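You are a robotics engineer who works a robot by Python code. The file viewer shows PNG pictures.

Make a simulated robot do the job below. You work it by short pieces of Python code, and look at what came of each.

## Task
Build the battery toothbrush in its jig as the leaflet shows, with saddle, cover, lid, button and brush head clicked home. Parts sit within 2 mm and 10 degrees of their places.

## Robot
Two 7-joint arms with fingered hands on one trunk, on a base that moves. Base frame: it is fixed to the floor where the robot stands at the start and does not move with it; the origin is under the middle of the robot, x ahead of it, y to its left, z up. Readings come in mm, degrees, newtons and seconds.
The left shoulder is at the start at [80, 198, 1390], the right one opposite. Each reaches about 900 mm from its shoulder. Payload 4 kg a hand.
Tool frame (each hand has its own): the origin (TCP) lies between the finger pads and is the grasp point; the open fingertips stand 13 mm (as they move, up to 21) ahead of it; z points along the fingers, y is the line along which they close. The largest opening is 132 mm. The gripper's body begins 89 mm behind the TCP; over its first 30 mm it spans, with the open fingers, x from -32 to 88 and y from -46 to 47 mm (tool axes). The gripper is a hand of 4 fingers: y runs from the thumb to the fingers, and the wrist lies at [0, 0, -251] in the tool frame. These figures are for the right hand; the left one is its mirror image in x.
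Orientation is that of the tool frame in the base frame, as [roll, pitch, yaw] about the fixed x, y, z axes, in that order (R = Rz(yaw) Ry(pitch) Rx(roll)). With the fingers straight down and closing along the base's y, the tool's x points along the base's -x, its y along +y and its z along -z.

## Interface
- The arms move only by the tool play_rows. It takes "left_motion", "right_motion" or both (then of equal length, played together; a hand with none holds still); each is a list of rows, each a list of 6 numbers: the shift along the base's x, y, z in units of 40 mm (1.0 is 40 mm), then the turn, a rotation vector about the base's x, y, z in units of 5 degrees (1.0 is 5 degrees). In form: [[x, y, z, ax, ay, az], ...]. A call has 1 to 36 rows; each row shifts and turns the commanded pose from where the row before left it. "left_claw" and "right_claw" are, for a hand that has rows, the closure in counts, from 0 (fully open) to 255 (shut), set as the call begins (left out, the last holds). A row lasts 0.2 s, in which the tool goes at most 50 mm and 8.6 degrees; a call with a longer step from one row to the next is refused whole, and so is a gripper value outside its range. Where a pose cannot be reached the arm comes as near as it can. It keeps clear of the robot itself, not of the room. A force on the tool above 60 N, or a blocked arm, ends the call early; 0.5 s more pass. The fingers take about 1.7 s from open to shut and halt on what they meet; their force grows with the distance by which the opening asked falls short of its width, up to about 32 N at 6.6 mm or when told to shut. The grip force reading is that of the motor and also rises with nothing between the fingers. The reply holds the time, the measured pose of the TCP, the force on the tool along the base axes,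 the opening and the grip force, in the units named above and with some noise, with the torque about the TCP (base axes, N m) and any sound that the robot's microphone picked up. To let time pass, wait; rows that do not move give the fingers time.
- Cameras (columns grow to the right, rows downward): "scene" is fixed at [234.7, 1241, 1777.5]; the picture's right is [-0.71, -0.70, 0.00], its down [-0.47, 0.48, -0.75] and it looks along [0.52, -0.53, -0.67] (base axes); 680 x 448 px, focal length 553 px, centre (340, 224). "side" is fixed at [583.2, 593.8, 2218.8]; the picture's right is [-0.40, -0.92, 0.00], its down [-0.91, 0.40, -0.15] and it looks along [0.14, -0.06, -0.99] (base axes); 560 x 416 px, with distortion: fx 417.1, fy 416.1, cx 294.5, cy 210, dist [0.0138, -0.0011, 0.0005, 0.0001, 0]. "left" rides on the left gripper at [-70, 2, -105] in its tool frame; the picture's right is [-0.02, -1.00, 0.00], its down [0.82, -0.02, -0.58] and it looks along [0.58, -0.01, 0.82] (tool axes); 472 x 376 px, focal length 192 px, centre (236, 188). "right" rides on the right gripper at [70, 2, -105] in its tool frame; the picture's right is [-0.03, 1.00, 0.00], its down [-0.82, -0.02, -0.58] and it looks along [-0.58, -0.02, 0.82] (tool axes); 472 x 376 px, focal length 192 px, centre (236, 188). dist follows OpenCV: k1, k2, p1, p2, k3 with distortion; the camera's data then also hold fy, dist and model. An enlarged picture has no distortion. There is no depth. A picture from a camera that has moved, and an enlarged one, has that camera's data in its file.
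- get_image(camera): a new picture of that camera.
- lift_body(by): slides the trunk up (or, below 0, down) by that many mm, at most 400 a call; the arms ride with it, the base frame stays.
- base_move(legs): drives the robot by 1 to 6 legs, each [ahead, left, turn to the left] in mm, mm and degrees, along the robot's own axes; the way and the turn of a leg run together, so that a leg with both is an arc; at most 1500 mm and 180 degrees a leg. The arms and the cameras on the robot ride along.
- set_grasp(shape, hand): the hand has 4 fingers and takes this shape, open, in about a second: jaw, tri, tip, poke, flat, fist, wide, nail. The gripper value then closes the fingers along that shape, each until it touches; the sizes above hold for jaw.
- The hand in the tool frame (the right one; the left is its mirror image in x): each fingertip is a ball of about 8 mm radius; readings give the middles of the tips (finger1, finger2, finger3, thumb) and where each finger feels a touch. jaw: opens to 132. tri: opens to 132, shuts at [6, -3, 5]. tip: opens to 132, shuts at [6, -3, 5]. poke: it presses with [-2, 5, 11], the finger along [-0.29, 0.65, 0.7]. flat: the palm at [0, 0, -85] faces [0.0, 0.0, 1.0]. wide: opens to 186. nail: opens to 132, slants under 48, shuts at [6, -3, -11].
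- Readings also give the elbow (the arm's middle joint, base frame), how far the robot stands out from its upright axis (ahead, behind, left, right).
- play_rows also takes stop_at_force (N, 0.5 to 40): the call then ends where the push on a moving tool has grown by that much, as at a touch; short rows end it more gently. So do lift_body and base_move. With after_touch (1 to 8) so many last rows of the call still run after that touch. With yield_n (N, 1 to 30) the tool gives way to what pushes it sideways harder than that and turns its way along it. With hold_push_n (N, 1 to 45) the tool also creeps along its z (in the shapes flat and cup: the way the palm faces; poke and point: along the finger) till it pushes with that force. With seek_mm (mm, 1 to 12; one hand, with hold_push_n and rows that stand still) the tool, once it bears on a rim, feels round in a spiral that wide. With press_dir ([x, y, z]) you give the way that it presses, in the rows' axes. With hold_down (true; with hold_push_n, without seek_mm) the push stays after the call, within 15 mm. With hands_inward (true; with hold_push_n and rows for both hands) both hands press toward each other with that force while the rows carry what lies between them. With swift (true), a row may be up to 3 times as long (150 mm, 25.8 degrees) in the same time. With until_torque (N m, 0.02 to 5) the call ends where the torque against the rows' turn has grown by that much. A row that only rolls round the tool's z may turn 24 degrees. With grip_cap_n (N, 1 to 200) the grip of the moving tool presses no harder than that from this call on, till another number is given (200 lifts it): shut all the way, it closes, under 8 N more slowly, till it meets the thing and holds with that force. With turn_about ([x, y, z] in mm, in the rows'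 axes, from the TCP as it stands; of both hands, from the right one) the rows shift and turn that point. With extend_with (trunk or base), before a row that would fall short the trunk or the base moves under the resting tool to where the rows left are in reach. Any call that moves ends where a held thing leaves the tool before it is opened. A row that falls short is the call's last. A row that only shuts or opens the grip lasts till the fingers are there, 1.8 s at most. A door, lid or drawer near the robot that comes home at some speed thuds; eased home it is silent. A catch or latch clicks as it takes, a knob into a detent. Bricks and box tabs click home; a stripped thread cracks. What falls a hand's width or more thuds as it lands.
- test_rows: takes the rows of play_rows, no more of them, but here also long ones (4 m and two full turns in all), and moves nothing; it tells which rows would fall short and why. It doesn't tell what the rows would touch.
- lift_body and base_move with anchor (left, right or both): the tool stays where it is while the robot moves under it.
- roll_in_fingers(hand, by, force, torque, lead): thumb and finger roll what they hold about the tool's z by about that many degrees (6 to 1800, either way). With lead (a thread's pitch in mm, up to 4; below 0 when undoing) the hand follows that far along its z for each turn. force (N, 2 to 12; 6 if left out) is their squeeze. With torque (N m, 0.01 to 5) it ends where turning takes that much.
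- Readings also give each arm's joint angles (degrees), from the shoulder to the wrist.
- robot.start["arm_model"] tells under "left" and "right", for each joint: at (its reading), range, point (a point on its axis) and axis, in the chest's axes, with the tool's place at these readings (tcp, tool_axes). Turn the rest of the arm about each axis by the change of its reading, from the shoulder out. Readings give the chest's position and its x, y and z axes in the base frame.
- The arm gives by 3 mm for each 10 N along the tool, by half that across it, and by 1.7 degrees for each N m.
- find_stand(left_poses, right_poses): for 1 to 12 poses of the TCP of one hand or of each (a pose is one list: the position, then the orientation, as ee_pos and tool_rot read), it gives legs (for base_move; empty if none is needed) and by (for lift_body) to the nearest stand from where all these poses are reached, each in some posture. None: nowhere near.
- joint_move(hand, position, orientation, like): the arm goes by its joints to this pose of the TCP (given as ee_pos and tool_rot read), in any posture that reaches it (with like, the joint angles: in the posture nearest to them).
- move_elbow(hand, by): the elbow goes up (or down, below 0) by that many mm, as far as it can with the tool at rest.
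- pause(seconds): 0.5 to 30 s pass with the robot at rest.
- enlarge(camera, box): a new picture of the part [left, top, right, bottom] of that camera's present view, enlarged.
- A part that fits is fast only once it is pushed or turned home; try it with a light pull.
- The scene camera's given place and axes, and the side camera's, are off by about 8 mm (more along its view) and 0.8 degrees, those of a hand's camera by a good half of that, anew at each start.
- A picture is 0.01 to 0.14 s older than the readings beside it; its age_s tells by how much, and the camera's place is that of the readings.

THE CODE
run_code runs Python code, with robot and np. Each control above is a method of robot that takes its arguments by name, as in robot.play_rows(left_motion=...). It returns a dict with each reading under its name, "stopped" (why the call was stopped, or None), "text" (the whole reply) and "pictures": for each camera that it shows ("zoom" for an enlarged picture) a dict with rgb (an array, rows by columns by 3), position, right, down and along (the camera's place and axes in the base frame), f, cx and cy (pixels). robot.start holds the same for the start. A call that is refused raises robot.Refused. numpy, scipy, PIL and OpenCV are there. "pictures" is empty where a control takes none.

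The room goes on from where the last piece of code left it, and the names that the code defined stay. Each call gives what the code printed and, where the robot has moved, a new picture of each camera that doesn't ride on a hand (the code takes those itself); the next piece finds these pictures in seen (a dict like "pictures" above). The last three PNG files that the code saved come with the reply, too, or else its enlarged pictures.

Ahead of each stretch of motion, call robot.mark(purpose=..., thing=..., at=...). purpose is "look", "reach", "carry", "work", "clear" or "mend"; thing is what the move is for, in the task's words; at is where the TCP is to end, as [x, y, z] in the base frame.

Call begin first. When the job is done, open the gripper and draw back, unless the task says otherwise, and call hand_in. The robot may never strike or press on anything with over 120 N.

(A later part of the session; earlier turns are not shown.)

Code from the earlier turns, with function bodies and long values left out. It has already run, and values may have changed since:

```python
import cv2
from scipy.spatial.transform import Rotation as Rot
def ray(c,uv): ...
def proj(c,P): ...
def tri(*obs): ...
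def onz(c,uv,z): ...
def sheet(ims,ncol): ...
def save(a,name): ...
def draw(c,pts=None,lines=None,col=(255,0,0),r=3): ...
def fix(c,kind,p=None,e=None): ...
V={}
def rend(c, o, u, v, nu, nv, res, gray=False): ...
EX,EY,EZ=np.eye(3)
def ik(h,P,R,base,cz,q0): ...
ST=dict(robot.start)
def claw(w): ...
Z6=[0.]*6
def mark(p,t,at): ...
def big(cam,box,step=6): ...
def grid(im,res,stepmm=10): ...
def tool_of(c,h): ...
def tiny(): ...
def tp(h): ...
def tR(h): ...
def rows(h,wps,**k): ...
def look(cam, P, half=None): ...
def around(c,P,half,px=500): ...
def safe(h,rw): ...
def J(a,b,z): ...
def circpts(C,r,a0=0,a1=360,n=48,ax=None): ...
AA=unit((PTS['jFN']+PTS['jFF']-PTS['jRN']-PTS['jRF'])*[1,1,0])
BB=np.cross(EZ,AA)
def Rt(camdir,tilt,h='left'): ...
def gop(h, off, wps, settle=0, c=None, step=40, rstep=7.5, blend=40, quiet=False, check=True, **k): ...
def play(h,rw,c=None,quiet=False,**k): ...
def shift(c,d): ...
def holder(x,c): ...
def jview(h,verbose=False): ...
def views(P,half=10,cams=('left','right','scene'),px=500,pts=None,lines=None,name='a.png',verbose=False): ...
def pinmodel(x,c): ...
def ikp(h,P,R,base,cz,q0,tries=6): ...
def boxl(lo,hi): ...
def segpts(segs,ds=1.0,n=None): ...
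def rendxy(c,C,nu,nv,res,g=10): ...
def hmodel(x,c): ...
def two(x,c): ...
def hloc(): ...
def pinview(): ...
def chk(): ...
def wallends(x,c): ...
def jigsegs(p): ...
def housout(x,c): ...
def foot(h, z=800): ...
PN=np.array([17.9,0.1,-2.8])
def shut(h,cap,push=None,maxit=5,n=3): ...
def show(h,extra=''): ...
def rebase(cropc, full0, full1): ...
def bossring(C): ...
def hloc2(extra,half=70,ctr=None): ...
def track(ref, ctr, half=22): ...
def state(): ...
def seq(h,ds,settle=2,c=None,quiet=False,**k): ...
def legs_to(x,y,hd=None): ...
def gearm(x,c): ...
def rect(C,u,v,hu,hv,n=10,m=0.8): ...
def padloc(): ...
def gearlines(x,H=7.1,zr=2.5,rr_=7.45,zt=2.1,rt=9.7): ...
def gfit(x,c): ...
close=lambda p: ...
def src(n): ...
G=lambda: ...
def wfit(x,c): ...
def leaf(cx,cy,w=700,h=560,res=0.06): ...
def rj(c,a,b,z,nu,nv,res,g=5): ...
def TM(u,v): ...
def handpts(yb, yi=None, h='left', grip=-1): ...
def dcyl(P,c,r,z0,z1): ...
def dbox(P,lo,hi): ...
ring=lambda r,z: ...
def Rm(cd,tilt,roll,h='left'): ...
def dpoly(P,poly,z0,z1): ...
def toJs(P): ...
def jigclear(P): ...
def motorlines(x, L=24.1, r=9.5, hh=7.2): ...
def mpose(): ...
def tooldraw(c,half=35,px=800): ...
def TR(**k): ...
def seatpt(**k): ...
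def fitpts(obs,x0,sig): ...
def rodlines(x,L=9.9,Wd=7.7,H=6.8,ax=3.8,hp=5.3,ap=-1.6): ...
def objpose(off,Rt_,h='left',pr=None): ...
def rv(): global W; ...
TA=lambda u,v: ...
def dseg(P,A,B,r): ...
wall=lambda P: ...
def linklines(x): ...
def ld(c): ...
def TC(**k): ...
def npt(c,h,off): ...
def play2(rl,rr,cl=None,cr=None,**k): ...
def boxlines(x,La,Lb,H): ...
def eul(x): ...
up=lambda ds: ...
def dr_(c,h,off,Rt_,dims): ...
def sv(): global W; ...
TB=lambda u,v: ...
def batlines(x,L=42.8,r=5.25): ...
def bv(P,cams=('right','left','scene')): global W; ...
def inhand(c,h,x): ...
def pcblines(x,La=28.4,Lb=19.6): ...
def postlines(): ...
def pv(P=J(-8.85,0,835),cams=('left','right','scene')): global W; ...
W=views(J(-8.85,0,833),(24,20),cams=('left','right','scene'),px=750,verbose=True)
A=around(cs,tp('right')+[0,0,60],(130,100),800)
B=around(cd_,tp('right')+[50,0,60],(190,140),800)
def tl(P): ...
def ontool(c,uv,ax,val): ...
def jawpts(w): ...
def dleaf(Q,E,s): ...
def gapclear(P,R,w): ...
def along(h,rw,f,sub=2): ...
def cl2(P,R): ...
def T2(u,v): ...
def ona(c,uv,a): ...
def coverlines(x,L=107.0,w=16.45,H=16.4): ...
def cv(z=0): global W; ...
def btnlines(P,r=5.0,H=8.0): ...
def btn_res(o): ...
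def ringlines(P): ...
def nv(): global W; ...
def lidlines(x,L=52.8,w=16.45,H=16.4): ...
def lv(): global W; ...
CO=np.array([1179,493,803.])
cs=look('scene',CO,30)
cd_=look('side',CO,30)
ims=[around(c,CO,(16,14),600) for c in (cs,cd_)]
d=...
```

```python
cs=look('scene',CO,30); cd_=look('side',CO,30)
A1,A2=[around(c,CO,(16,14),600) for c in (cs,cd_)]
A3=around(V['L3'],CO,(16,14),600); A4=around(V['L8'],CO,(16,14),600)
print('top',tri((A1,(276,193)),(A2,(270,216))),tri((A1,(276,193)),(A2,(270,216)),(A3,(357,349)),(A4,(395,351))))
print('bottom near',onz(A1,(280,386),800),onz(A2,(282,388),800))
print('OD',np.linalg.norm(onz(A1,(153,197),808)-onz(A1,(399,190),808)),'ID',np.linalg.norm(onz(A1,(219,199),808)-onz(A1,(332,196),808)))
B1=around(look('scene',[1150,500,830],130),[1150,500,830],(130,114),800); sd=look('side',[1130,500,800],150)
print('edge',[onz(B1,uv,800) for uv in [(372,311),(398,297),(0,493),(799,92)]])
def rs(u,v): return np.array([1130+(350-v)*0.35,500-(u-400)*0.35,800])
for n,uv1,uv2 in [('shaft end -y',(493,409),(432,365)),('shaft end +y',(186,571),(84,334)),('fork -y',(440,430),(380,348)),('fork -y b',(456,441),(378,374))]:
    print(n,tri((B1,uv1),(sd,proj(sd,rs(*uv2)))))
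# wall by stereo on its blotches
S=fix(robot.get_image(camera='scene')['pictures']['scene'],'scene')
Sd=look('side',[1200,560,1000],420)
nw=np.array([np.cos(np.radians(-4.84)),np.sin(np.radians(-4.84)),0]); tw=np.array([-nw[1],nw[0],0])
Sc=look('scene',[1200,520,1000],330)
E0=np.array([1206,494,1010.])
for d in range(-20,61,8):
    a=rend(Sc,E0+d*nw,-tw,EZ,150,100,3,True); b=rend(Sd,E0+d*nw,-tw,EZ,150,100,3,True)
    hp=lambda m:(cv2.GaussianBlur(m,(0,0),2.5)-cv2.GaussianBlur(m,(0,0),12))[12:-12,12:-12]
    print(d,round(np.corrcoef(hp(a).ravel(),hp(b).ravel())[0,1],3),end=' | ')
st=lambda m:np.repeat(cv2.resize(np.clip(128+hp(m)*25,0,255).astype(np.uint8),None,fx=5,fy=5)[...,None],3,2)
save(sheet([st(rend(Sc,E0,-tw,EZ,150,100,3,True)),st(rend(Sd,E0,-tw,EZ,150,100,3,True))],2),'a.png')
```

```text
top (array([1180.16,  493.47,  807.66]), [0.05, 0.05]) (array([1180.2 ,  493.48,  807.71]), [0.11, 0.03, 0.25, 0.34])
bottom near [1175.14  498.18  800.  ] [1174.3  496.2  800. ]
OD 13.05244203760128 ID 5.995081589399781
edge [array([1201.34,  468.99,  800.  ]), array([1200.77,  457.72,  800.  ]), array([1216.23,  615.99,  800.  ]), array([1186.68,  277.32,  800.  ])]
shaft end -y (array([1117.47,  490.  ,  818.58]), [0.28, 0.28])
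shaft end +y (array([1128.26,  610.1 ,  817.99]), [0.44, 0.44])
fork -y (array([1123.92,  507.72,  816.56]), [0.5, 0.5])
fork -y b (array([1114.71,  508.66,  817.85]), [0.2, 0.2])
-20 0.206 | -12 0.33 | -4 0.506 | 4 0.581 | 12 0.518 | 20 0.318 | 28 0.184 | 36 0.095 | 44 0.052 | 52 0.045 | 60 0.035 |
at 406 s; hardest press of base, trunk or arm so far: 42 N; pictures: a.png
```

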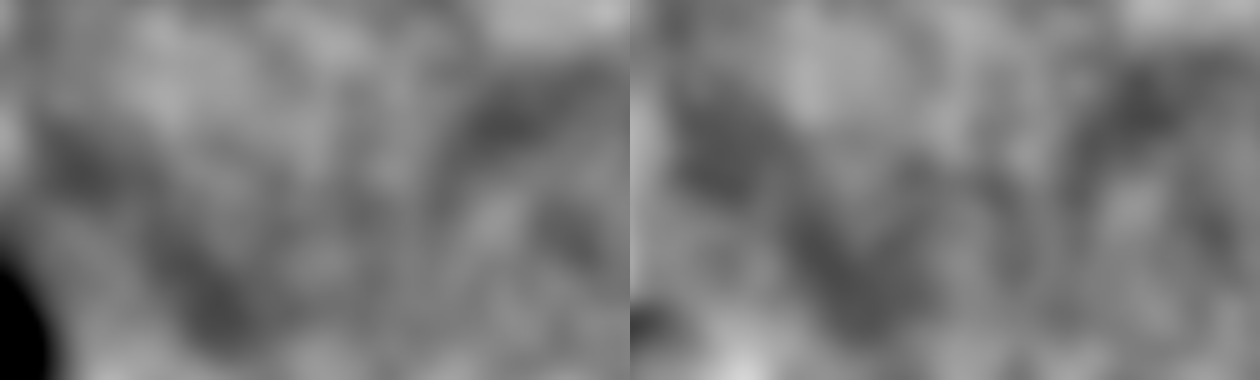

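```python
pR0=np.array([900.27,-311.29,884.74]); RR0=Rt(12.7,0,'right')
tl=lambda P:RR0.T@(P-pR0)
for n,u,v in [('box bottom outer',(1394,232),(568,1046)),('box bottom inner',(1337,218),(538,1020)),('box top outer',(1416,147),(600,1004))]:
    P,e=tri((A,np.array(u)-[800,0]),(B,np.array(v)-[0,615])); print(n,tl(P),e)
def tb(x0,x1,y0,y1,z0,z1):
    f=lambda x,y,z:pR0+RR0@np.array([x,y,z]); cs_=((x0,y0),(x1,y0),(x1,y1),(x0,y1),(x0,y0))
    return [[f(x,y,z) for x,y in cs_] for z in(z0,z1)]+[[f(x,y,z0),f(x,y,z1)] for x,y in cs_[:4]]
L=tb(-32,35,-46,47,-89,-119)+tb(-58,-32,-12,12,-118,-160)+tb(66,92,-14,18,-100,-132)+[list(circpts(pR0+RR0@np.array([0,0,z]),r,0,360,32,(RR0[:,0],RR0[:,1]))[0]) for z,r in((-160,35),(-180,35))]
save(sheet([draw(A,None,L),draw(B,None,L)],2),'a.png')
```

```text
box bottom outer [ -52.67   -3.63 -102.64] [0.2, 0.2]
box bottom inner [ -35.2    -7.54 -104.39] [0.08, 0.08]
box top outer [ -49.23    1.84 -128.46] [1.68, 1.68]
at 406 s; hardest press of base, trunk or arm so far: 42 N; pictures: a.png
```

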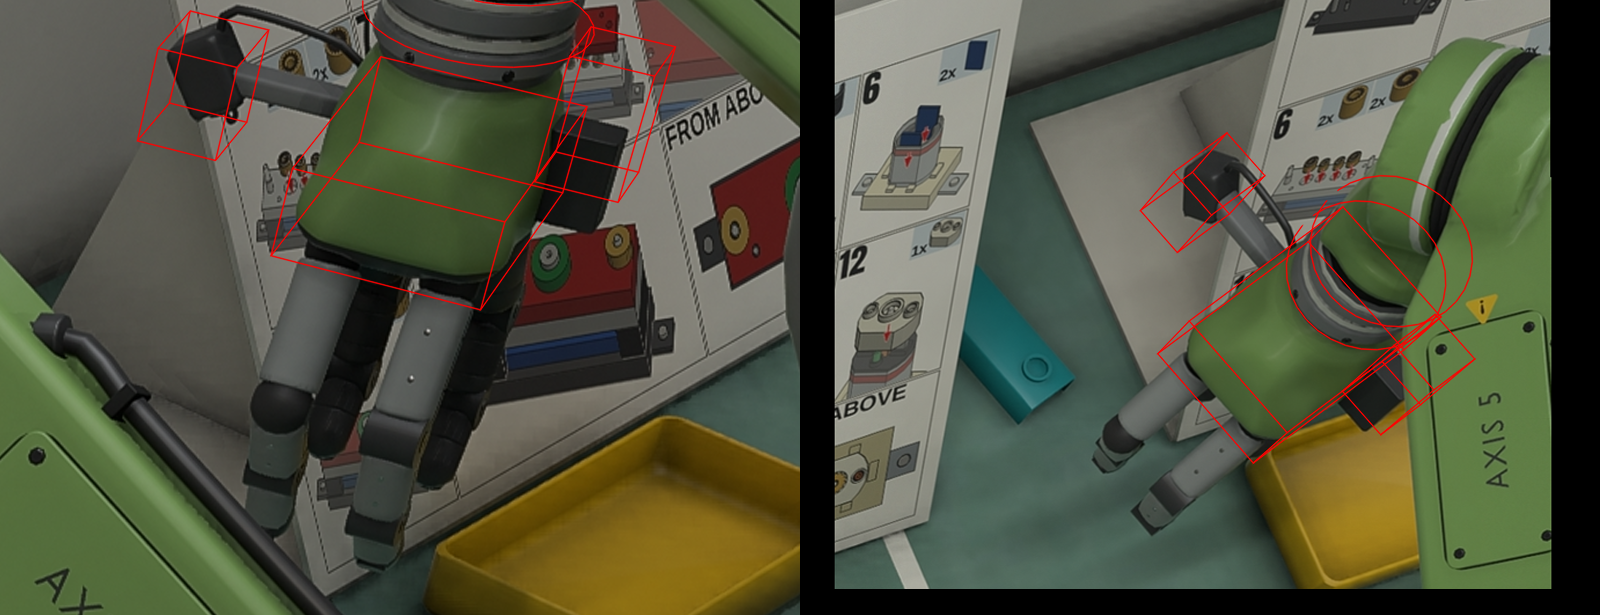

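```python
def hand2(yb,yi,h='left',grip=1):
    Q=handpts(yb,yi,h,grip); Q=Q[Q[:,2]>-88.5]
    s=-1 if h=='left' else 1; th=np.linspace(0,2*np.pi,20,endpoint=False)
    g=[np.array([[s*x,y,z] for x in np.linspace(-33,35,15) for y in np.linspace(-47,47,17) for z in(-89,-97,-104,-112,-120)])]
    g.append(np.array([[s*x,y,z] for x in np.linspace(62,92,6) for y in np.linspace(-14,18,5) for z in(-98,-115,-135)]))
    g.append(np.array([[s*x,y,z] for x in (-43,-54) for y in (-9,0,9) for z in(-101,-112,-124,-136)]))
    g.append(np.array([[38*np.cos(t),38*np.sin(t),z] for t in th for z in np.arange(-130,-200,-12)]))
    g.append(np.array([[55*np.cos(t),55*np.sin(t),z] for t in th for z in np.arange(-200,-310,-12)]))
    return np.vstack([Q]+g)
CO=np.array([1180.2,493.5,800.])
s0=np.array([1117.5,490,818.4]); s1=np.array([1128.3,610.1,818.0]); sd_=(s1-s0)/np.linalg.norm(s1-s0)
def dcy(Q,t0,t1,r):
    d=Q-s0; t=d@sd_; rad=np.linalg.norm(d-t[:,None]*sd_,axis=1)
    return np.hypot(np.maximum(rad-r,0),np.maximum(np.maximum(t0-t,t-t1),0))
def dbx(Q,lo,hi): return np.linalg.norm(np.maximum(np.maximum(np.array(lo)-Q,Q-np.array(hi)),0),axis=1)
def colclear(Q):
    w=-((Q-np.array([1209.5,494,0]))@nw).max()
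    arm=min(dcy(Q,0,121,2.2).min(),dcy(Q,34,53,6.7).min(),dcy(Q,56,85,13.5).min(),dcy(Q,61,79,15.5).min(),dbx(Q,(1112,505,800),(1127,511,819)).min(),dbx(Q,(1120,595,800),(1135,601,819)).min(),dbx(Q,(900,548,800),(1087,606,816)).min())
    return w,arm,Q[:,2].min()-800
Hopen=hand2(15,15,'left',1); Hshut=hand2(11.8,6,'left',1)
print(Rt(0,-55))
res=[]
for th_ in (45,50,55,58,60,63,66):
    best=[]
    for psi in range(-45,50,5):
        R=Rt(psi,-th_); Q=(Hopen-PN)@R.T; zmin=-Q[:,2].min()
        h=max(zmin+0.5,4)
        Q=Q+CO+[0,0,h]; c=colclear(Q); best.append((round(min(c[:2]),1),psi,round(h,1),np.round(c,1).tolist()))
    print(th_,sorted(best)[-3:][::-1])
tiny()
```

```text
[[-0.57  0.    0.82]
 [ 0.    1.    0.  ]
 [-0.82  0.   -0.57]]
45 [(np.float64(-1.5), -5, np.float64(5.8), [-1.5, 9.1, 0.5]), (np.float64(-2.6), 0, np.float64(5.8), [-2.6, 5.6, 0.5]), (np.float64(-2.7), -10, np.float64(5.8), [-2.7, 12.2, 0.5])]
50 [(np.float64(1.3), -5, np.float64(6.2), [1.3, 4.7, 0.5]), (np.float64(0.1), 0, np.float64(6.2), [0.1, 1.7, 0.5]), (np.float64(0.1), -10, np.float64(6.2), [0.1, 7.5, 0.5])]
55 [(np.float64(2.7), -10, np.float64(6.6), [3.1, 2.7, 0.5]), (np.float64(1.5), -15, np.float64(6.6), [1.5, 4.8, 0.5]), (np.float64(0.1), -5, np.float64(6.6), [4.3, 0.1, 0.5])]
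58 [(np.float64(1.7), -15, np.float64(6.9), [3.7, 1.7, 0.5]), (np.float64(0.8), -20, np.float64(6.9), [0.8, 3.4, 0.5]), (np.float64(0.0), 10, np.float64(6.9), [1.0, 0.0, 0.5])]
60 [(np.float64(1.2), -20, np.float64(7.0), [2.3, 1.2, 0.5]), (np.float64(0.0), 10, np.float64(7.0), [2.4, 0.0, 0.5]), (np.float64(0.0), 5, np.float64(7.0), [5.2, 0.0, 0.5])]
63 [(np.float64(0.0), 15, np.float64(7.2), [1.9, 0.0, 0.5]), (np.float64(0.0), 10, np.float64(7.2), [4.6, 0.0, 0.5]), (np.float64(0.0), 5, np.float64(7.2), [7.2, 0.0, 0.5])]
66 [(np.float64(0.0), 20, np.float64(7.7), [1.4, 0.0, 0.5]), (np.float64(0.0), 15, np.float64(7.7), [4.1, 0.0, 0.5]), (np.float64(0.0), 10, np.float64(7.7), [6.9, 0.0, 0.5])]
at 406 s; hardest press of base, trunk or arm so far: 42 N; pictures: z.png
```

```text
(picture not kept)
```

```python
def Rroll(psi,th_,ro): return Rt(psi,-th_)@Rot.from_euler('z',ro,degrees=True).as_matrix()
Hopen=hand2(14.3,14.3,'left',1)
for th_ in (50,52,54,56,58,60):
    best=[]
    for psi in range(-25,16,3):
        for ro in (-12,-8,-4,0,4,8,12):
            R=Rroll(psi,th_,ro); Q=(Hopen-PN)@R.T; h=-Q[:,2].min()+0.4
            Q=Q+CO+[0,0,h]; c=colclear(Q); best.append((round(float(min(c[:2])),1),psi,ro,round(float(h),1),np.round(c[:2],1).tolist()))
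    print(th_,sorted(best)[-3:][::-1])
R=Rroll(-10,55,0); Q=(Hopen-PN)@R.T+CO+[0,0,6.6]
D=np.minimum.reduce([dcy(Q,0,121,2.2),dcy(Q,34,53,6.7),dcy(Q,56,85,13.5),dcy(Q,61,79,15.5)]); i=D.argmin(); print('nearest',Hopen[i],Q[i],D[i], 'lowest',Hopen[Q[:,2].argmin()])
print('upright')
for lean in (5,6,7,8):
    best=[]
    for psi in range(145,215,3):
        R=Rt(psi,lean); Q=(Hopen-PN)@R.T; h=-Q[:,2].min()+0.4
        Q=Q+CO+[0,0,h]; c=colclear(Q); best.append((round(float(min(c[:2])),1),psi,round(float(h),1),np.round(c[:2],1).tolist()))
    print(lean,sorted(best)[-3:][::-1])
ql=np.array(ST['left_joint angles']); bs=ST['robot x, y, heading']
R=Rroll(-10,55,0)
for q0 in ([10,10,30,70,50,-130,130],[10,10,30,70,0,-60,100],[10,10,30,70,-50,60,0]):
    print(ik('left',CO+[0,0,6.6]-R@PN,R,bs,1285,np.array(q0,float))[:2])
R=Rt(265.16,-24)
print(R,ik('left',J(90,0.3,819.6)-R@PN,R,bs,1285,np.r_[-50,10,30,70,50,-130,100.])[:2])
tiny()
```

```text
50 [(1.2, -7, -4, 6.9, [1.2, 2.7]), (1.2, -10, -8, 8.2, [1.2, 2.0]), (1.1, -4, 0, 6.1, [1.1, 4.0])]
52 [(2.2, -4, 0, 6.3, [2.3, 2.2]), (2.1, -1, 8, 8.8, [2.1, 10.0]), (2.1, -1, 4, 7.1, [2.1, 5.0])]
54 [(3.4, -1, 8, 9.3, [3.4, 8.6]), (3.3, 2, 12, 11.2, [3.3, 12.7]), (3.3, -4, 4, 7.3, [3.3, 4.8])]
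56 [(4.7, -1, 8, 9.8, [4.7, 7.3]), (4.6, 2, 12, 11.8, [4.6, 11.5]), (4.2, -1, 12, 11.8, [4.2, 12.6])]
58 [(5.8, -1, 8, 10.2, [6.0, 5.8]), (5.7, 2, 12, 12.3, [5.7, 10.2]), (5.5, -1, 12, 12.3, [5.5, 11.3])]
60 [(6.9, 2, 12, 12.8, [6.9, 8.9]), (6.9, -1, 12, 12.8, [6.9, 9.9]), (6.6, -4, 12, 12.8, [6.6, 10.8])]
nearest [ 28.4   48.61 -62.55] [1134.49  550.81  832.27] 2.6614118746425426 lowest [ 25.4 -14.3  -2.8]
upright
5 [(1.3, 172, 4.2, [1.3, 2.0]), (1.0, 181, 4.2, [1.0, 1.0]), (0.9, 169, 4.2, [0.9, 3.9])]
6 [(2.7, 169, 4.9, [2.7, 3.6]), (2.4, 166, 4.9, [2.4, 6.0]), (2.2, 163, 4.9, [2.2, 8.2])]
7 [(4.1, 166, 5.7, [4.1, 5.8]), (3.9, 163, 5.7, [3.9, 8.0]), (3.7, 160, 5.7, [3.7, 8.3])]
8 [(5.7, 163, 6.4, [5.7, 7.7]), (5.5, 166, 6.4, [5.9, 5.5]), (5.5, 160, 6.4, [5.5, 8.1])]
(array([ 20.14,  30.02,   4.53,  50.97,  46.78, -45.42,  57.61]), np.float64(0.009092613171526936))
(array([ 20.14,  28.6 ,   8.  ,  48.44,  46.99, -44.96,  57.05]), np.float64(0.007980325047849884))
(array([ 20.14,  22.87,  25.44,  32.65,  49.18, -41.11,  51.9 ]), np.float64(0.00789885034566857))
[[ 0.08  1.   -0.03]
 [ 0.91 -0.08 -0.41]
 [-0.41  0.   -0.91]] (array([ -31.67,   -8.79,   29.3 ,   91.03,   62.62, -121.6 ,   78.11]), np.float64(0.002108859987077938))
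at 406 s; hardest press of base, trunk or arm so far: 42 N; pictures: z.png
```

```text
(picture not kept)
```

```python
def hand3(yb,yi):
    Q=hand2(yb,yi,'left',1)
    wide=(np.abs(Q[:,2]+2.8)<1e-6)&(np.abs(np.abs(Q[:,0])-17.9)>6.5)
    return Q[~wide]
Hopen=hand3(14.5,14.5)
for th_ in(52,53,54,55):
    print(th_,[(psi,np.round(colclear((Hopen-PN)@Rroll(psi,th_,0).T+CO+[0,0,6.0]),1).tolist()) for psi in(-7,-10,-13,-16)])
RK=Rroll(-11,53.5,0); GK=CO+[0,0,6.0]
for off in ([0,0,10],[-2,-3,10],[-4,-6,20],[-7,-10,35],[-20,-25,60]):
    print(off,np.round(colclear((Hopen-PN)@RK.T+GK+off),1))
p0=tp('left')
wps=[(p0+[0,3,45],tR('left')),(np.array([880,320,895.]),Rt(172,0)),(np.array([985,390,905.]),Rt(258,-12)),(np.array([1085,440,900.]),Rt(318,-38)),(GK+[-22,-25,62]-RK@PN,RK),(GK+[-7,-10,32]-RK@PN,RK)]
rw=rows('left',wps,step=40,rstep=8.4,blend=14); print(len(rw))
print(robot.test_rows(left_motion=rw[:36])['text'][:300])
cc=along('left',rw,lambda P,R:colclear(P+Hopen@R.T),1); print(np.round(cc[-12:],1))
q=np.array(ST['left_joint angles']); P,R=tp('left'),tR('left')
for i,r in enumerate(rw):
    r=np.array(r); P=P+r[:3]*40; R=Rot.from_rotvec(np.radians(5*r[3:])).as_matrix()@R
    q,e,_=ik('left',P,R,ST['robot x, y, heading'],1285,q)
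    if i%3==0 or i==len(rw)-1: print(i,np.round(q),round(e,1))
tiny()
```

```text
52 [(-7, [3.0, 3.7, 0.8]), (-10, [2.1, 5.3, 0.8]), (-13, [0.6, 6.8, 0.8]), (-16, [-1.1, 8.2, 0.8])]
53 [(-7, [3.6, 2.7, 0.7]), (-10, [2.8, 4.3, 0.7]), (-13, [1.3, 5.7, 0.7]), (-16, [-0.4, 7.0, 0.7])]
54 [(-7, [4.2, 1.7, 0.6]), (-10, [3.4, 3.2, 0.6]), (-13, [2.0, 4.5, 0.6]), (-16, [0.3, 5.9, 0.6])]
55 [(-7, [4.8, 0.7, 0.5]), (-10, [4.1, 2.2, 0.5]), (-13, [2.7, 3.4, 0.5]), (-16, [1.0, 4.9, 0.5])]
[0, 0, 10] [ 2.8 12.2 10.7]
[-2, -3, 10] [ 4.5 11.5 10.7]
[-4, -6, 20] [ 6.2 18.6 20.7]
[-7, -10, 35] [ 8.9 29.4 35.7]
[-20, -25, 60] [20.6 50.3 60.7]
36
every row is in reach
left fingertips at the last pose, as now bent (base frame): [[1192.0, 502.0, 871.0], [1171.0, 507.0, 842.0], [1163.0, 463.0, 842.0], [1183.0, 459.0, 870.0]]
[[1018.1  406.5  903.3  126.2  116.5   97. ]
 [1031.   413.   902.7  116.1  106.5   94.9]
 [1043.5  419.3  902.1  107.6   97.7   92.9]
 [1056.5  425.7  901.4  100.2   89.7   91. ]
 [1069.4  432.2  900.8   93.8   82.5   89.3]
 [1083.   438.6  899.7   84.    75.5   87.3]
 [1101.4  445.   896.3   70.7   66.5   82.7]
 [1122.2  451.2  891.6   55.9   57.5   76.5]
 [1143.   457.5  887.    41.4   52.3   70.4]
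 [1163.6  464.4  880.7   27.3   49.7   63.1]
 [1180.3  475.4  861.7   13.9   34.8   43.7]
 [1185.8  480.9  850.7    8.9   26.9   32.7]]
0 [ -23.  -34.   71.   70.   50. -135. -106.] 0.0
3 [ -19.  -37.   81.   64.   54. -140.  -89.] 0.0
6 [ -14.  -35.   85.   58.   53. -139.  -70.] 0.0
9 [  -9.  -32.   89.   50.   52. -137.  -51.] 0.0
12 [  -4.  -26.   91.   41.   52. -136.  -31.] 0.0
15 [   1.  -15.   90.   28.   54. -135.  -12.] 0.0
18 [   6.   -4.   86.   18.   56. -131.    7.] 0.0
21 [  10.    7.   80.   11.   56. -126.   25.] 0.0
24 [  16.   10.   76.   10.   59. -115.   35.] 0.0
27 [  21.    9.   74.   11.   60. -101.   44.] 0.0
30 [ 22.   5.  72.  14.  58. -81.  52.] 0.0
33 [ 19.   6.  63.  17.  47. -50.  58.] 0.0
35 [ 19.  15.  50.  15.  48. -42.  53.] 0.0
at 406 s; hardest press of base, trunk or arm so far: 42 N; pictures: scene, side, z.png
```

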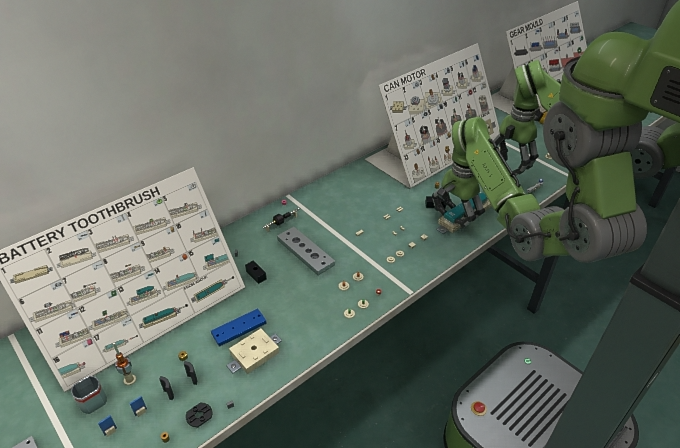

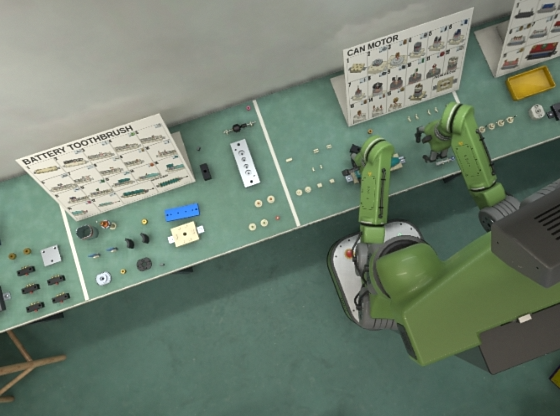

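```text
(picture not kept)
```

```python
RK=Rroll(-9.5,53.5,0)
mark('reach','collar',GK-RK@PN)
wps=[(p0+[0,3,45],tR('left')),(np.array([885,320,895.]),Rt(172,0)),(np.array([1000,395,905.]),Rt(258,-14)),(np.array([1110,445,897.]),Rt(322,-42)),(GK+[-22,-20,55]-RK@PN,RK),(GK+[-11,-10,32]-RK@PN,RK)]
rw=rows('left',wps,step=30,rstep=8.5,blend=14); print(len(rw))
Hw=hand3(29,29)
cc=along('left',rw,lambda P,R:colclear(P+Hw@R.T),1); print(np.round(cc[-6:],1))
rw=[Z6]+rw
assert cc[:,3:5].min()>8
r=play('left',rw[:8],c=claw(42))
assert not r['stopped'] and safe('left',rw[8:])
play('left',rw[8:]+[Z6]*2,c=claw(13)); print(ST['left_joint angles'],ST['left_fingertips'],ST['left_elbow'])
def collines(P,t=EZ,H=7.7):
    t=np.array(t,float); e1=np.cross(t,[0.6,0.8,0.01]); e1/=np.linalg.norm(e1); e2=np.cross(t,e1)
    return [list(circpts(P+z*t,r,0,360,28,(e1,e2))[0]) for z,r in((0,6.5),(H,6.5),(H,3.0))]
def kv(hp=None):
    global W
    cl=look('left',CO+[0,0,10],70); cs=look('scene',CO+[-25,10,25],90); cd_=look('side',CO+[-25,10,25],90)
    print('nail',npt(cl,'left',PN),tp('left')+tR('left')@PN)
    W={'l':around(cl,CO+[0,0,8],(42,32),850),'s':around(cs,CO+[-25,15,22],(75,57),850),'d':around(cd_,CO+[-25,15,22],(75,57),850),'lf':cl,'sf':cs,'df':cd_}
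    save(sheet([draw(W[k],None,collines(CO)) for k in 'lsd']+[robot.get_image(camera='left')['pictures']['left']['rgb']],2),'a.png')
kv()
```

```text
36
[[1115.1  447.2  894.8   50.8   60.4   80.4]
 [1131.6  454.3  888.7   42.    52.8   73. ]
 [1148.4  461.6  882.3   33.5   46.6   65.4]
 [1165.   469.   874.8   25.3   39.6   57.1]
 [1177.8  477.6  859.2   15.9   28.5   41.1]
 [1181.9  481.3  850.7   12.2   23.7   32.7]]
l t 409.9 P [839.12 274.81 877.44] rpy [-179.85    0.12  -53.22] F [1.3, -1.0, 0.4] T [0.01, -0.01, 0.02] w 41.1 g 0.0 stop: None 
l t 417.0 P [1183.4   482.72  849.59] rpy [-179.7    53.46  170.71] F [0.9, 0.7, 0.0] T [0.01, 0.0, 0.03] w 12.3 g 0.1 stop: None 
   > left_mean force: [0.14, -0.01, -0.25]
[19.8, 11.9, 54.5, 15.1, 46.3, -42.0, 55.6] [[-18.7, 13.9, -10.4], [18.0, 14.5, -10.9], [17.0, -14.2, -11.4], [-17.7, -13.8, -10.3]] [694.9, 435.4, 1081.0]
nail [1170.74  485.12  836.2 ] [1170.68  484.91  836.88]
at 417 s; hardest press of base, trunk or arm so far: 42 N; pictures: scene, side, a.png
```

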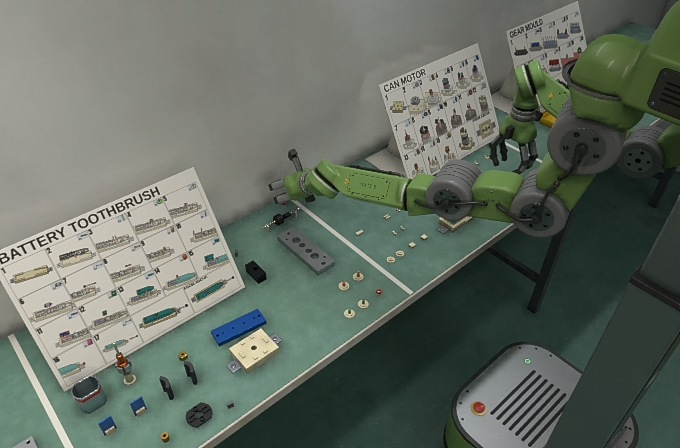

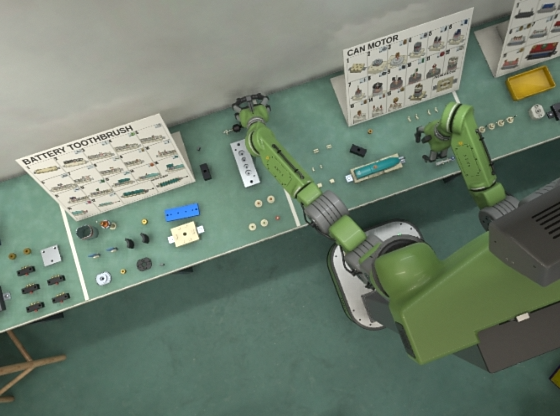

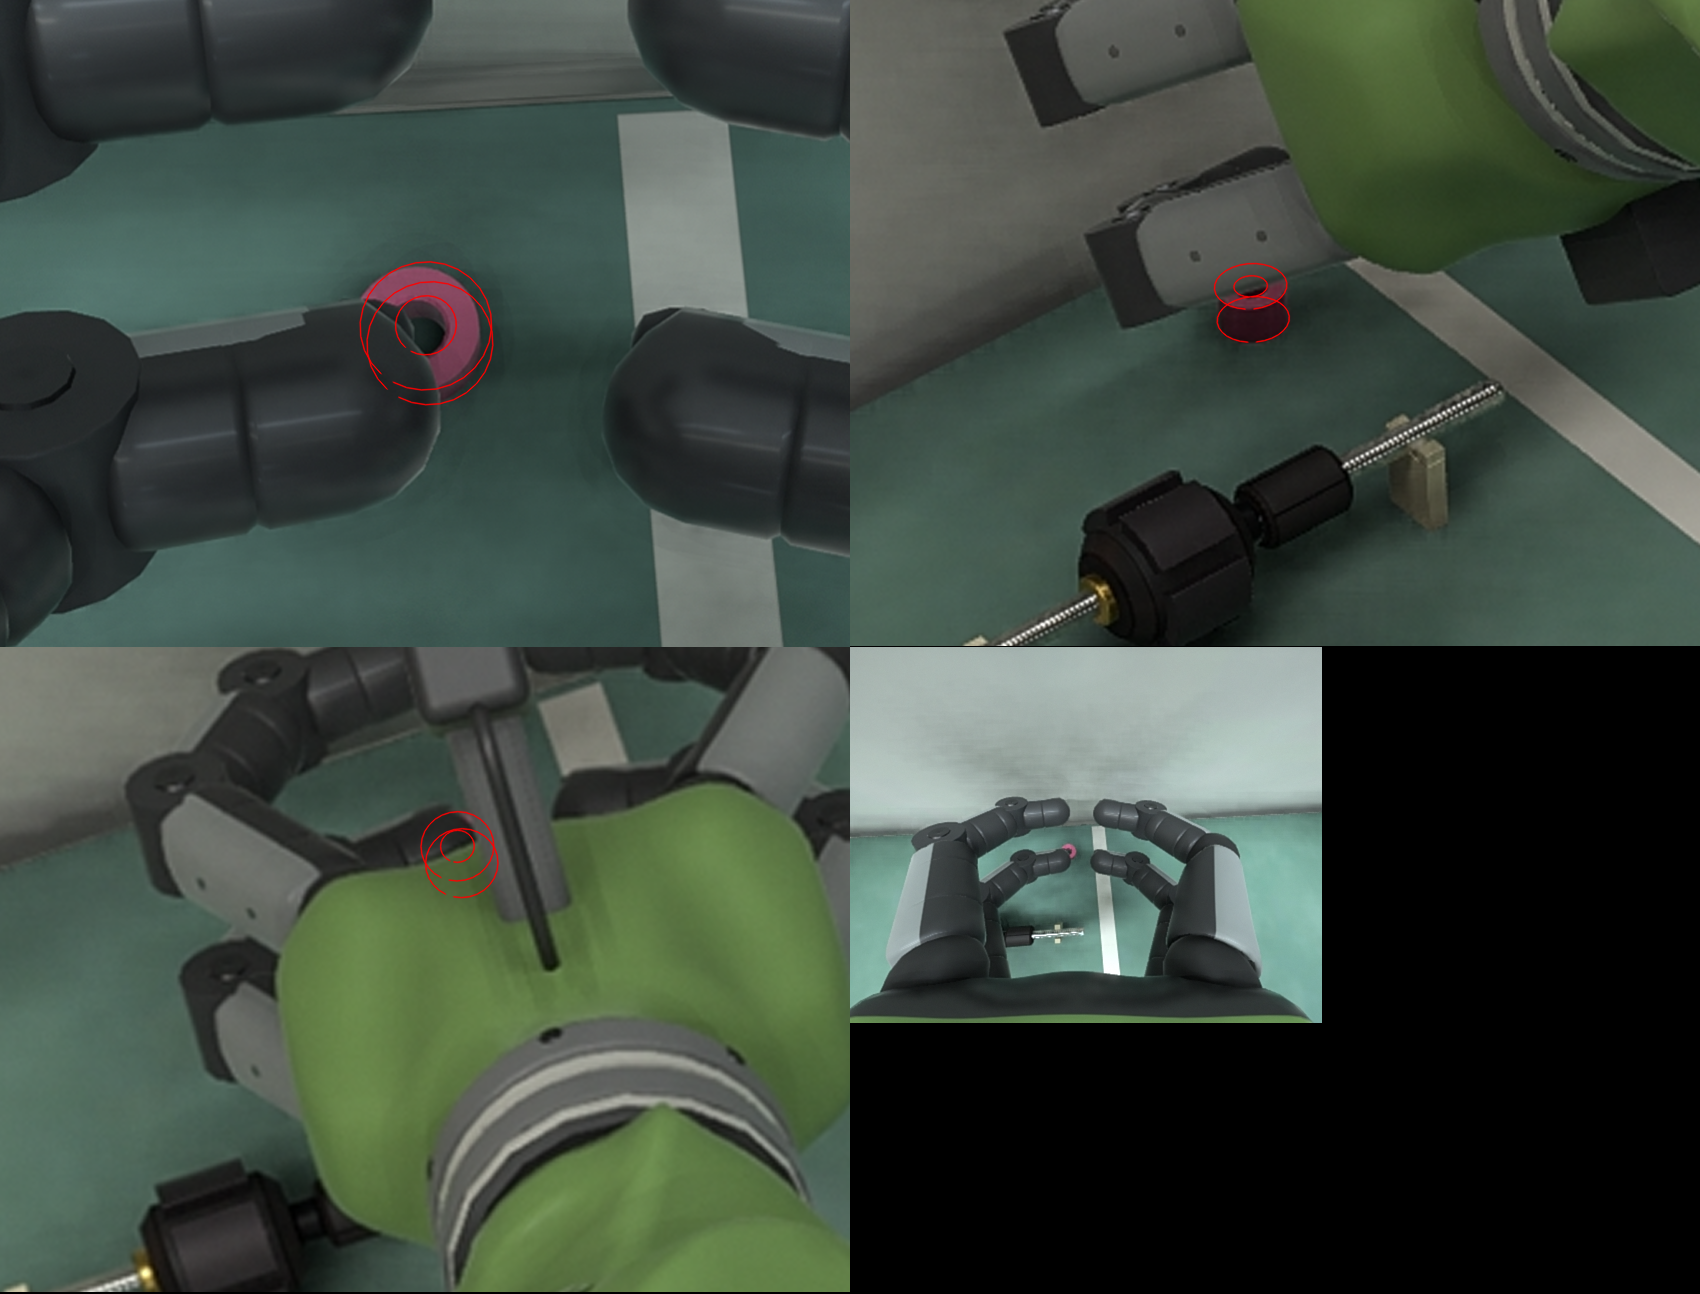

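```python
def dots(c,Q,col=(255,0,0)):
    im=c['rgb'].copy(); u=proj(c,Q)
    for a,b in u:
        if 0<=a<im.shape[1] and 0<=b<im.shape[0]: im[int(b),int(a)]=col
    return dict(c,rgb=im)
e1=np.cross(sd_,EZ); e1/=np.linalg.norm(e1)
AL=[list(circpts(s0+t*sd_,r,0,360,32,(e1,EZ))[0]) for t,r in((34,6.7),(53,6.7),(56,13.5),(85,13.5),(61,15.5),(79,15.5))]
Hn=hand3(14.0,14.0); Q=tp('left')+Hn@tR('left').T
sel=(Hn[:,0]>0)&(Hn[:,2]>-100)
S2=around(W['sf'],CO+[-25,25,32],(70,62),900); D2=around(W['df'],CO+[-25,35,32],(70,62),900)
save(sheet([draw(dots(c,Q[sel],(255,255,0)),None,AL) for c in(S2,D2)],2),'a.png')
print(onz(W['l'],(418,328),807.7))
```

```text
[1179.97  494.27  807.7 ]
at 417 s; hardest press of base, trunk or arm so far: 42 N; pictures: a.png
```

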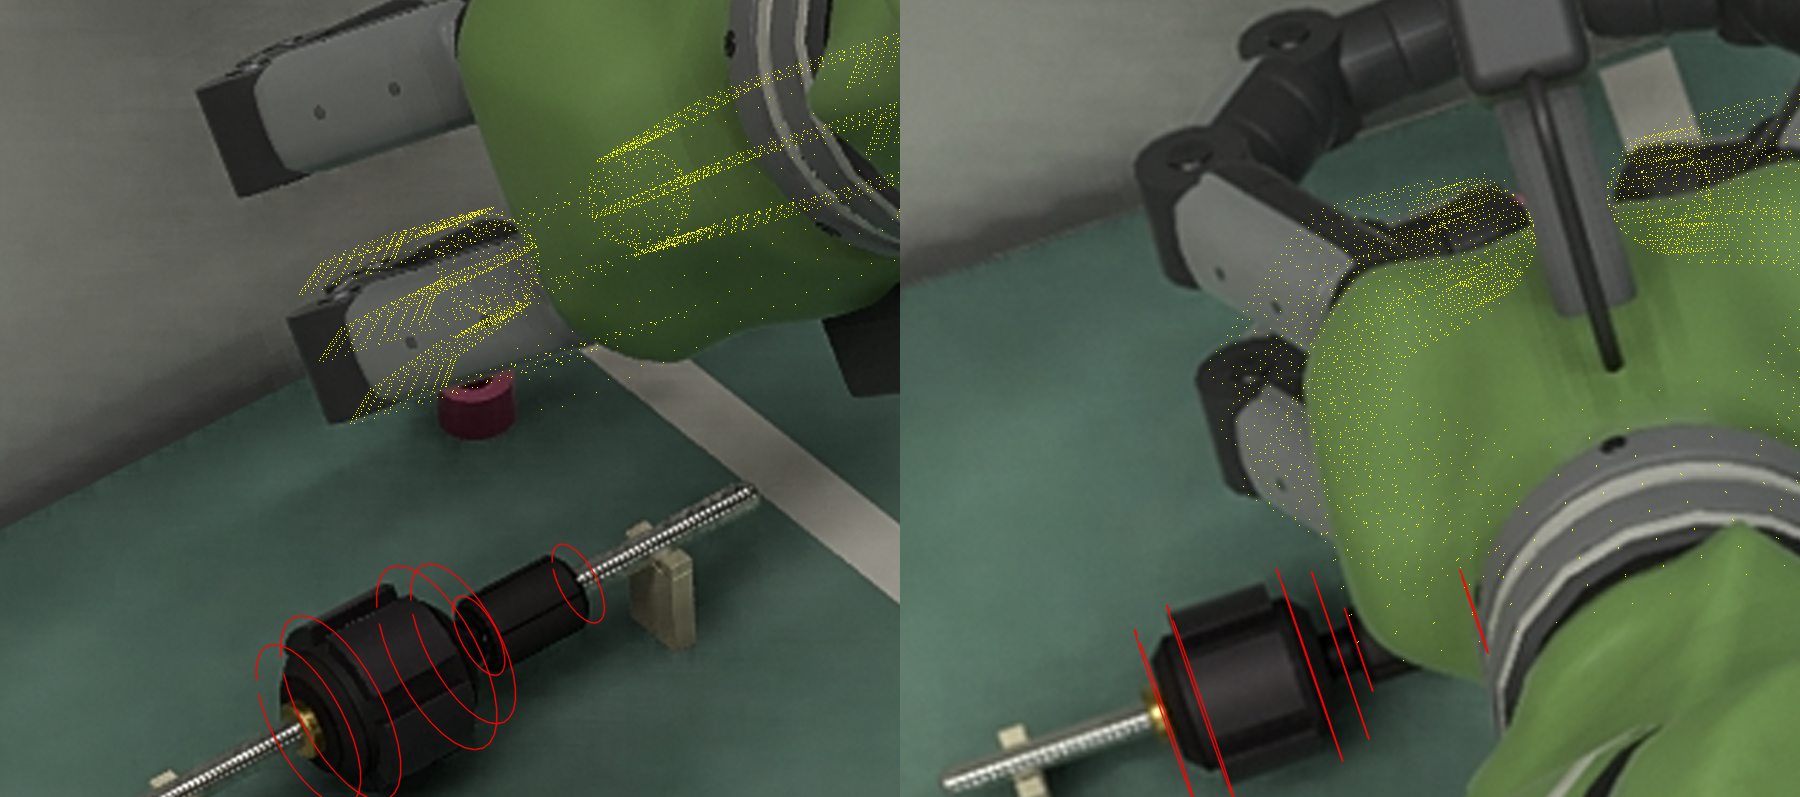

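```python
pl_,Rl_=tp('left'),tR('left')
def tlx(c,uv,x):
    o,d=ray(c,uv); o=Rl_.T@(o-pl_); d=Rl_.T@d; return o+d*(x-o[0])/d[0]
print('upper knuckle',Rl_.T@(tri((D2,(289,162)),(S2,(245,68)))[0]-pl_),tlx(D2,(289,162),-28.4))
print('lower knuckle',Rl_.T@(tri((D2,(346,378)),(S2,(335,295)))[0]-pl_),tlx(D2,(346,378),7.4))
print('upper distal',tlx(D2,(386,36),-27))
cb=fix(big('left',[0,100,472,376]),'left'); p_,R_=tool_of(cb,'left')
im=rend(cb,p_+R_@np.array([-28.4,0,-50]),R_[:,1],-R_[:,2],800,560,0.2)
im2=rend(W['df'],pl_+Rl_@np.array([7.4,0,-50]),Rl_[:,1],-Rl_[:,2],800,560,0.2)
print(Rl_[:,1])
save(sheet([grid(im,0.2,10),grid(im2,0.2,10)],2),'a.png')
```

```text
upper knuckle [-27.08  53.43 -46.34] [-28.4   53.07 -49.17]
lower knuckle [  9.52  54.1  -47.83] [  7.4   53.74 -51.8 ]
upper distal [-27.    34.99 -17.49]
[ 0.17  0.99 -0.  ]
at 417 s; hardest press of base, trunk or arm so far: 42 N; pictures: a.png
```

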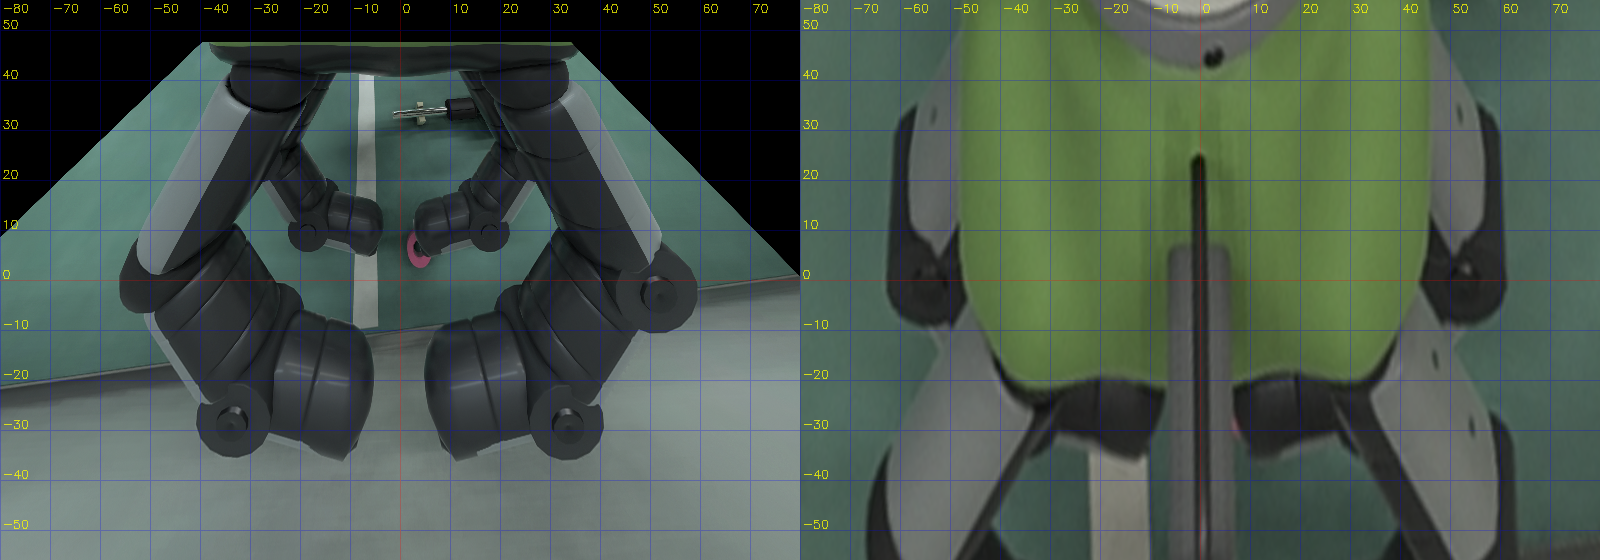

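```python
def hand4(yb,yi):
    out=[]; th=np.linspace(0,2*np.pi,28,endpoint=False)
    u=np.random.RandomState(0).randn(500,3); u/=np.linalg.norm(u,axis=1)[:,None]
    for sx in(-1,1):
        y0=yb if sx==1 else yi
        for sy in(-1,1):
            out.append(np.array([17.9*sx,sy*y0,-11])+8*u)
            ym=53.5+0.6*(y0-14)
            ch=[(y0,-11,8,7),(y0+6,-13,8,8.3),(y0+21,-18.5,7.8,9.3),(ym,-47.5,8.5,9.5),(27,-90,9.5,9.5)]
            for k in range(4):
                for s in np.linspace(0,1,14):
                    y,z,r,w=np.array(ch[k])*(1-s)+np.array(ch[k+1])*s
                    for xx,rr in((-w,r*(.4 if k==0 else .95)),(0,r),(w,r*(.4 if k==0 else .95))):
                        out.append(np.c_[np.full(28,17.9*sx+xx),sy*(y+rr*np.cos(th)),z+rr*np.sin(th)])
            out.append(np.array([[17.9*sx+dx,sy*(y0+dy),z] for dx,dy,z in((-4.3,-5.3,-2.8),(4.3,-5.3,-2.8),(-6,-2.6,-3.4),(6,-2.6,-3.4),(-7.5,0,-4),(7.5,0,-4))]))
    B_=hand2(yb,yi); out.append(B_[B_[:,2]<=-88.5]); return np.vstack(out)
def colclear(Q):
    w=-((Q-np.array([1209.8,494,0]))@nw).max()
    arm=min(dcy(Q,0,121,2.2).min(),dcy(Q,34,53,6.7).min(),dcy(Q,56,85,9).min(),dcy(Q,58,83,11.5).min(),dcy(Q,60,81,13.5).min(),dcy(Q,62,79,15.5).min(),dbx(Q,(1112,505,800),(1127,511,819)).min(),dbx(Q,(900,548,800),(1087,606,816)).min())
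    return w,arm,Q[:,2].min()-800
H4=hand4(14,14); H4s=hand4(11.8,6)
for th_ in(51,52,53,54,55):
    print(th_,[(psi,np.round(colclear((H4-PN)@Rroll(psi,th_,0).T+CO+[0,0,5.8]),1).tolist()) for psi in(-7,-9.5,-12,-15)])
print(np.round(colclear((H4s-PN)@RK.T+CO+[0,0,5.8]),1))
Q=tp('left')+[0.2,-0.75,0]+H4@tR('left').T; sel=(H4[:,0]>0)&(H4[:,2]>-100)
save(sheet([draw(dots(c,Q[sel][::2],(255,255,0)),None,AL) for c in(S2,D2)],2),'a.png')
```

```text
51 [(-7, [2.6, 5.5, 0.7]), (-9.5, [2.1, 6.9, 0.7]), (-12, [1.4, 8.3, 0.7]), (-15, [0.5, 9.7, 0.7])]
52 [(-7, [3.2, 4.6, 0.6]), (-9.5, [2.7, 5.9, 0.6]), (-12, [2.0, 7.2, 0.6]), (-15, [1.1, 8.6, 0.6])]
53 [(-7, [3.8, 3.5, 0.5]), (-9.5, [3.3, 4.8, 0.5]), (-12, [2.6, 6.1, 0.5]), (-15, [1.7, 7.5, 0.5])]
54 [(-7, [4.5, 2.5, 0.4]), (-9.5, [3.9, 3.8, 0.4]), (-12, [3.3, 5.0, 0.4]), (-15, [2.4, 6.4, 0.4])]
55 [(-7, [5.1, 1.5, 0.3]), (-9.5, [4.5, 2.7, 0.3]), (-12, [3.9, 3.9, 0.3]), (-15, [3.0, 5.3, 0.3])]
[4.3 4.3 0.5]
at 417 s; hardest press of base, trunk or arm so far: 42 N; pictures: a.png
```

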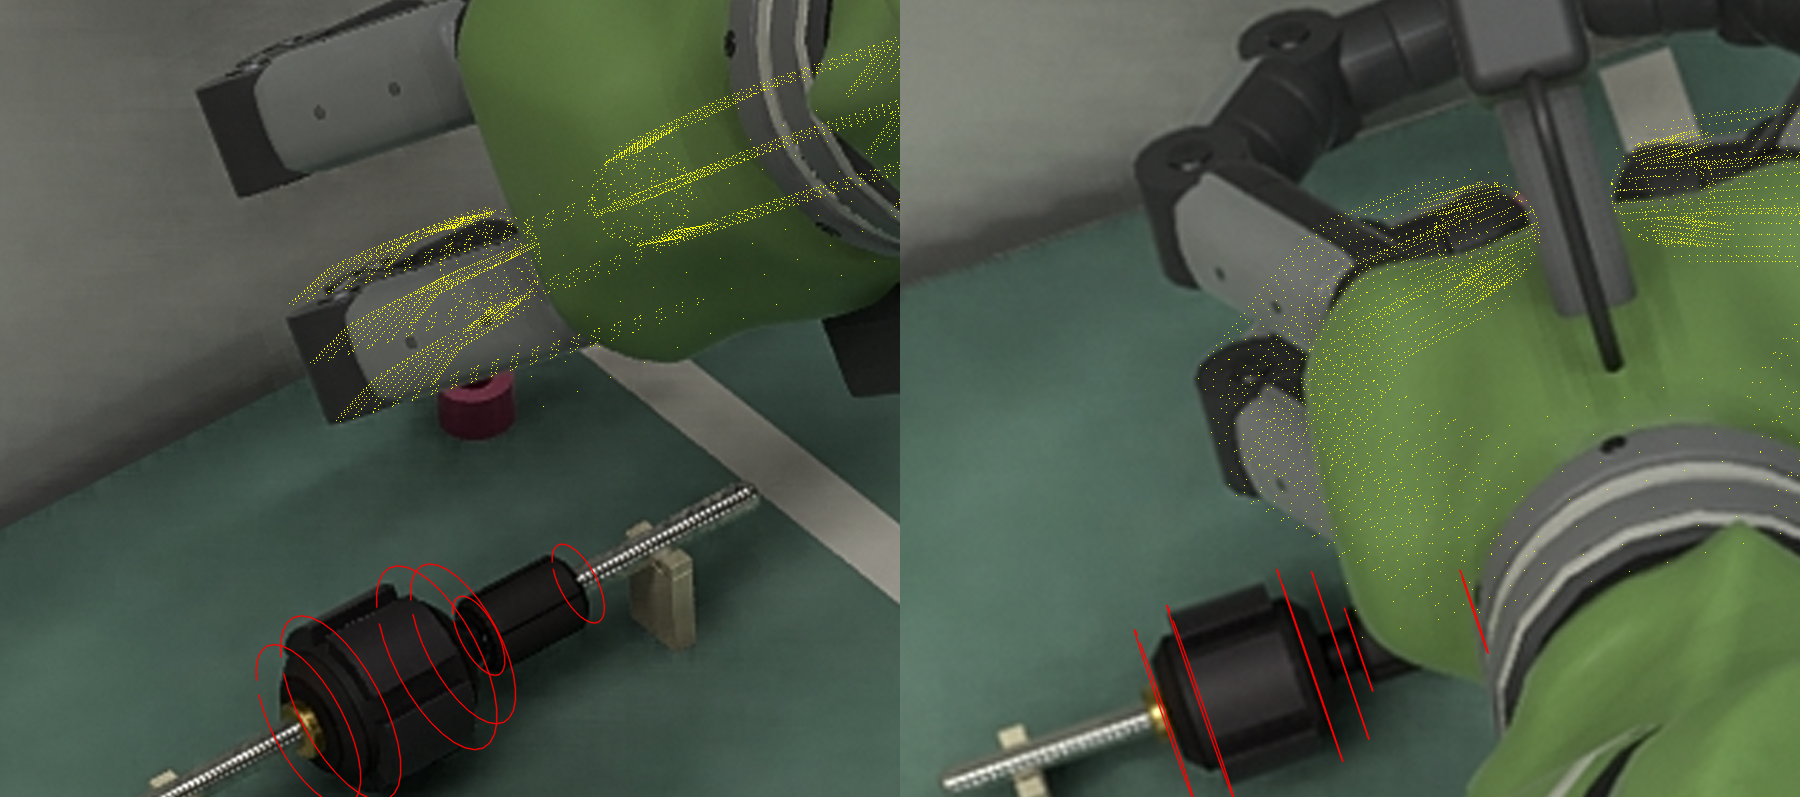

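```python
CH=np.array([1180.0,494.25,800.])
gop('left',PN,[(CH+[-0.8,0,13],RK)],settle=2,step=7,stop_at_force=3)
kv()
```

```text
l t 418.9 P [1192.38  491.72  825.56] rpy [-179.77   53.5   170.7 ] F [0.9, -0.4, -0.1] T [-0.01, 0.0, -0.03] w 12.3 g 0.1 stop: None pt [1179.66  493.91  812.84]
   > left_mean force: [0.08, 0.13, -0.22]
nail [1180.36  493.63  812.32] [1179.66  493.91  812.84]
at 419 s; hardest press of base, trunk or arm so far: 42 N; pictures: scene, side, a.png
```

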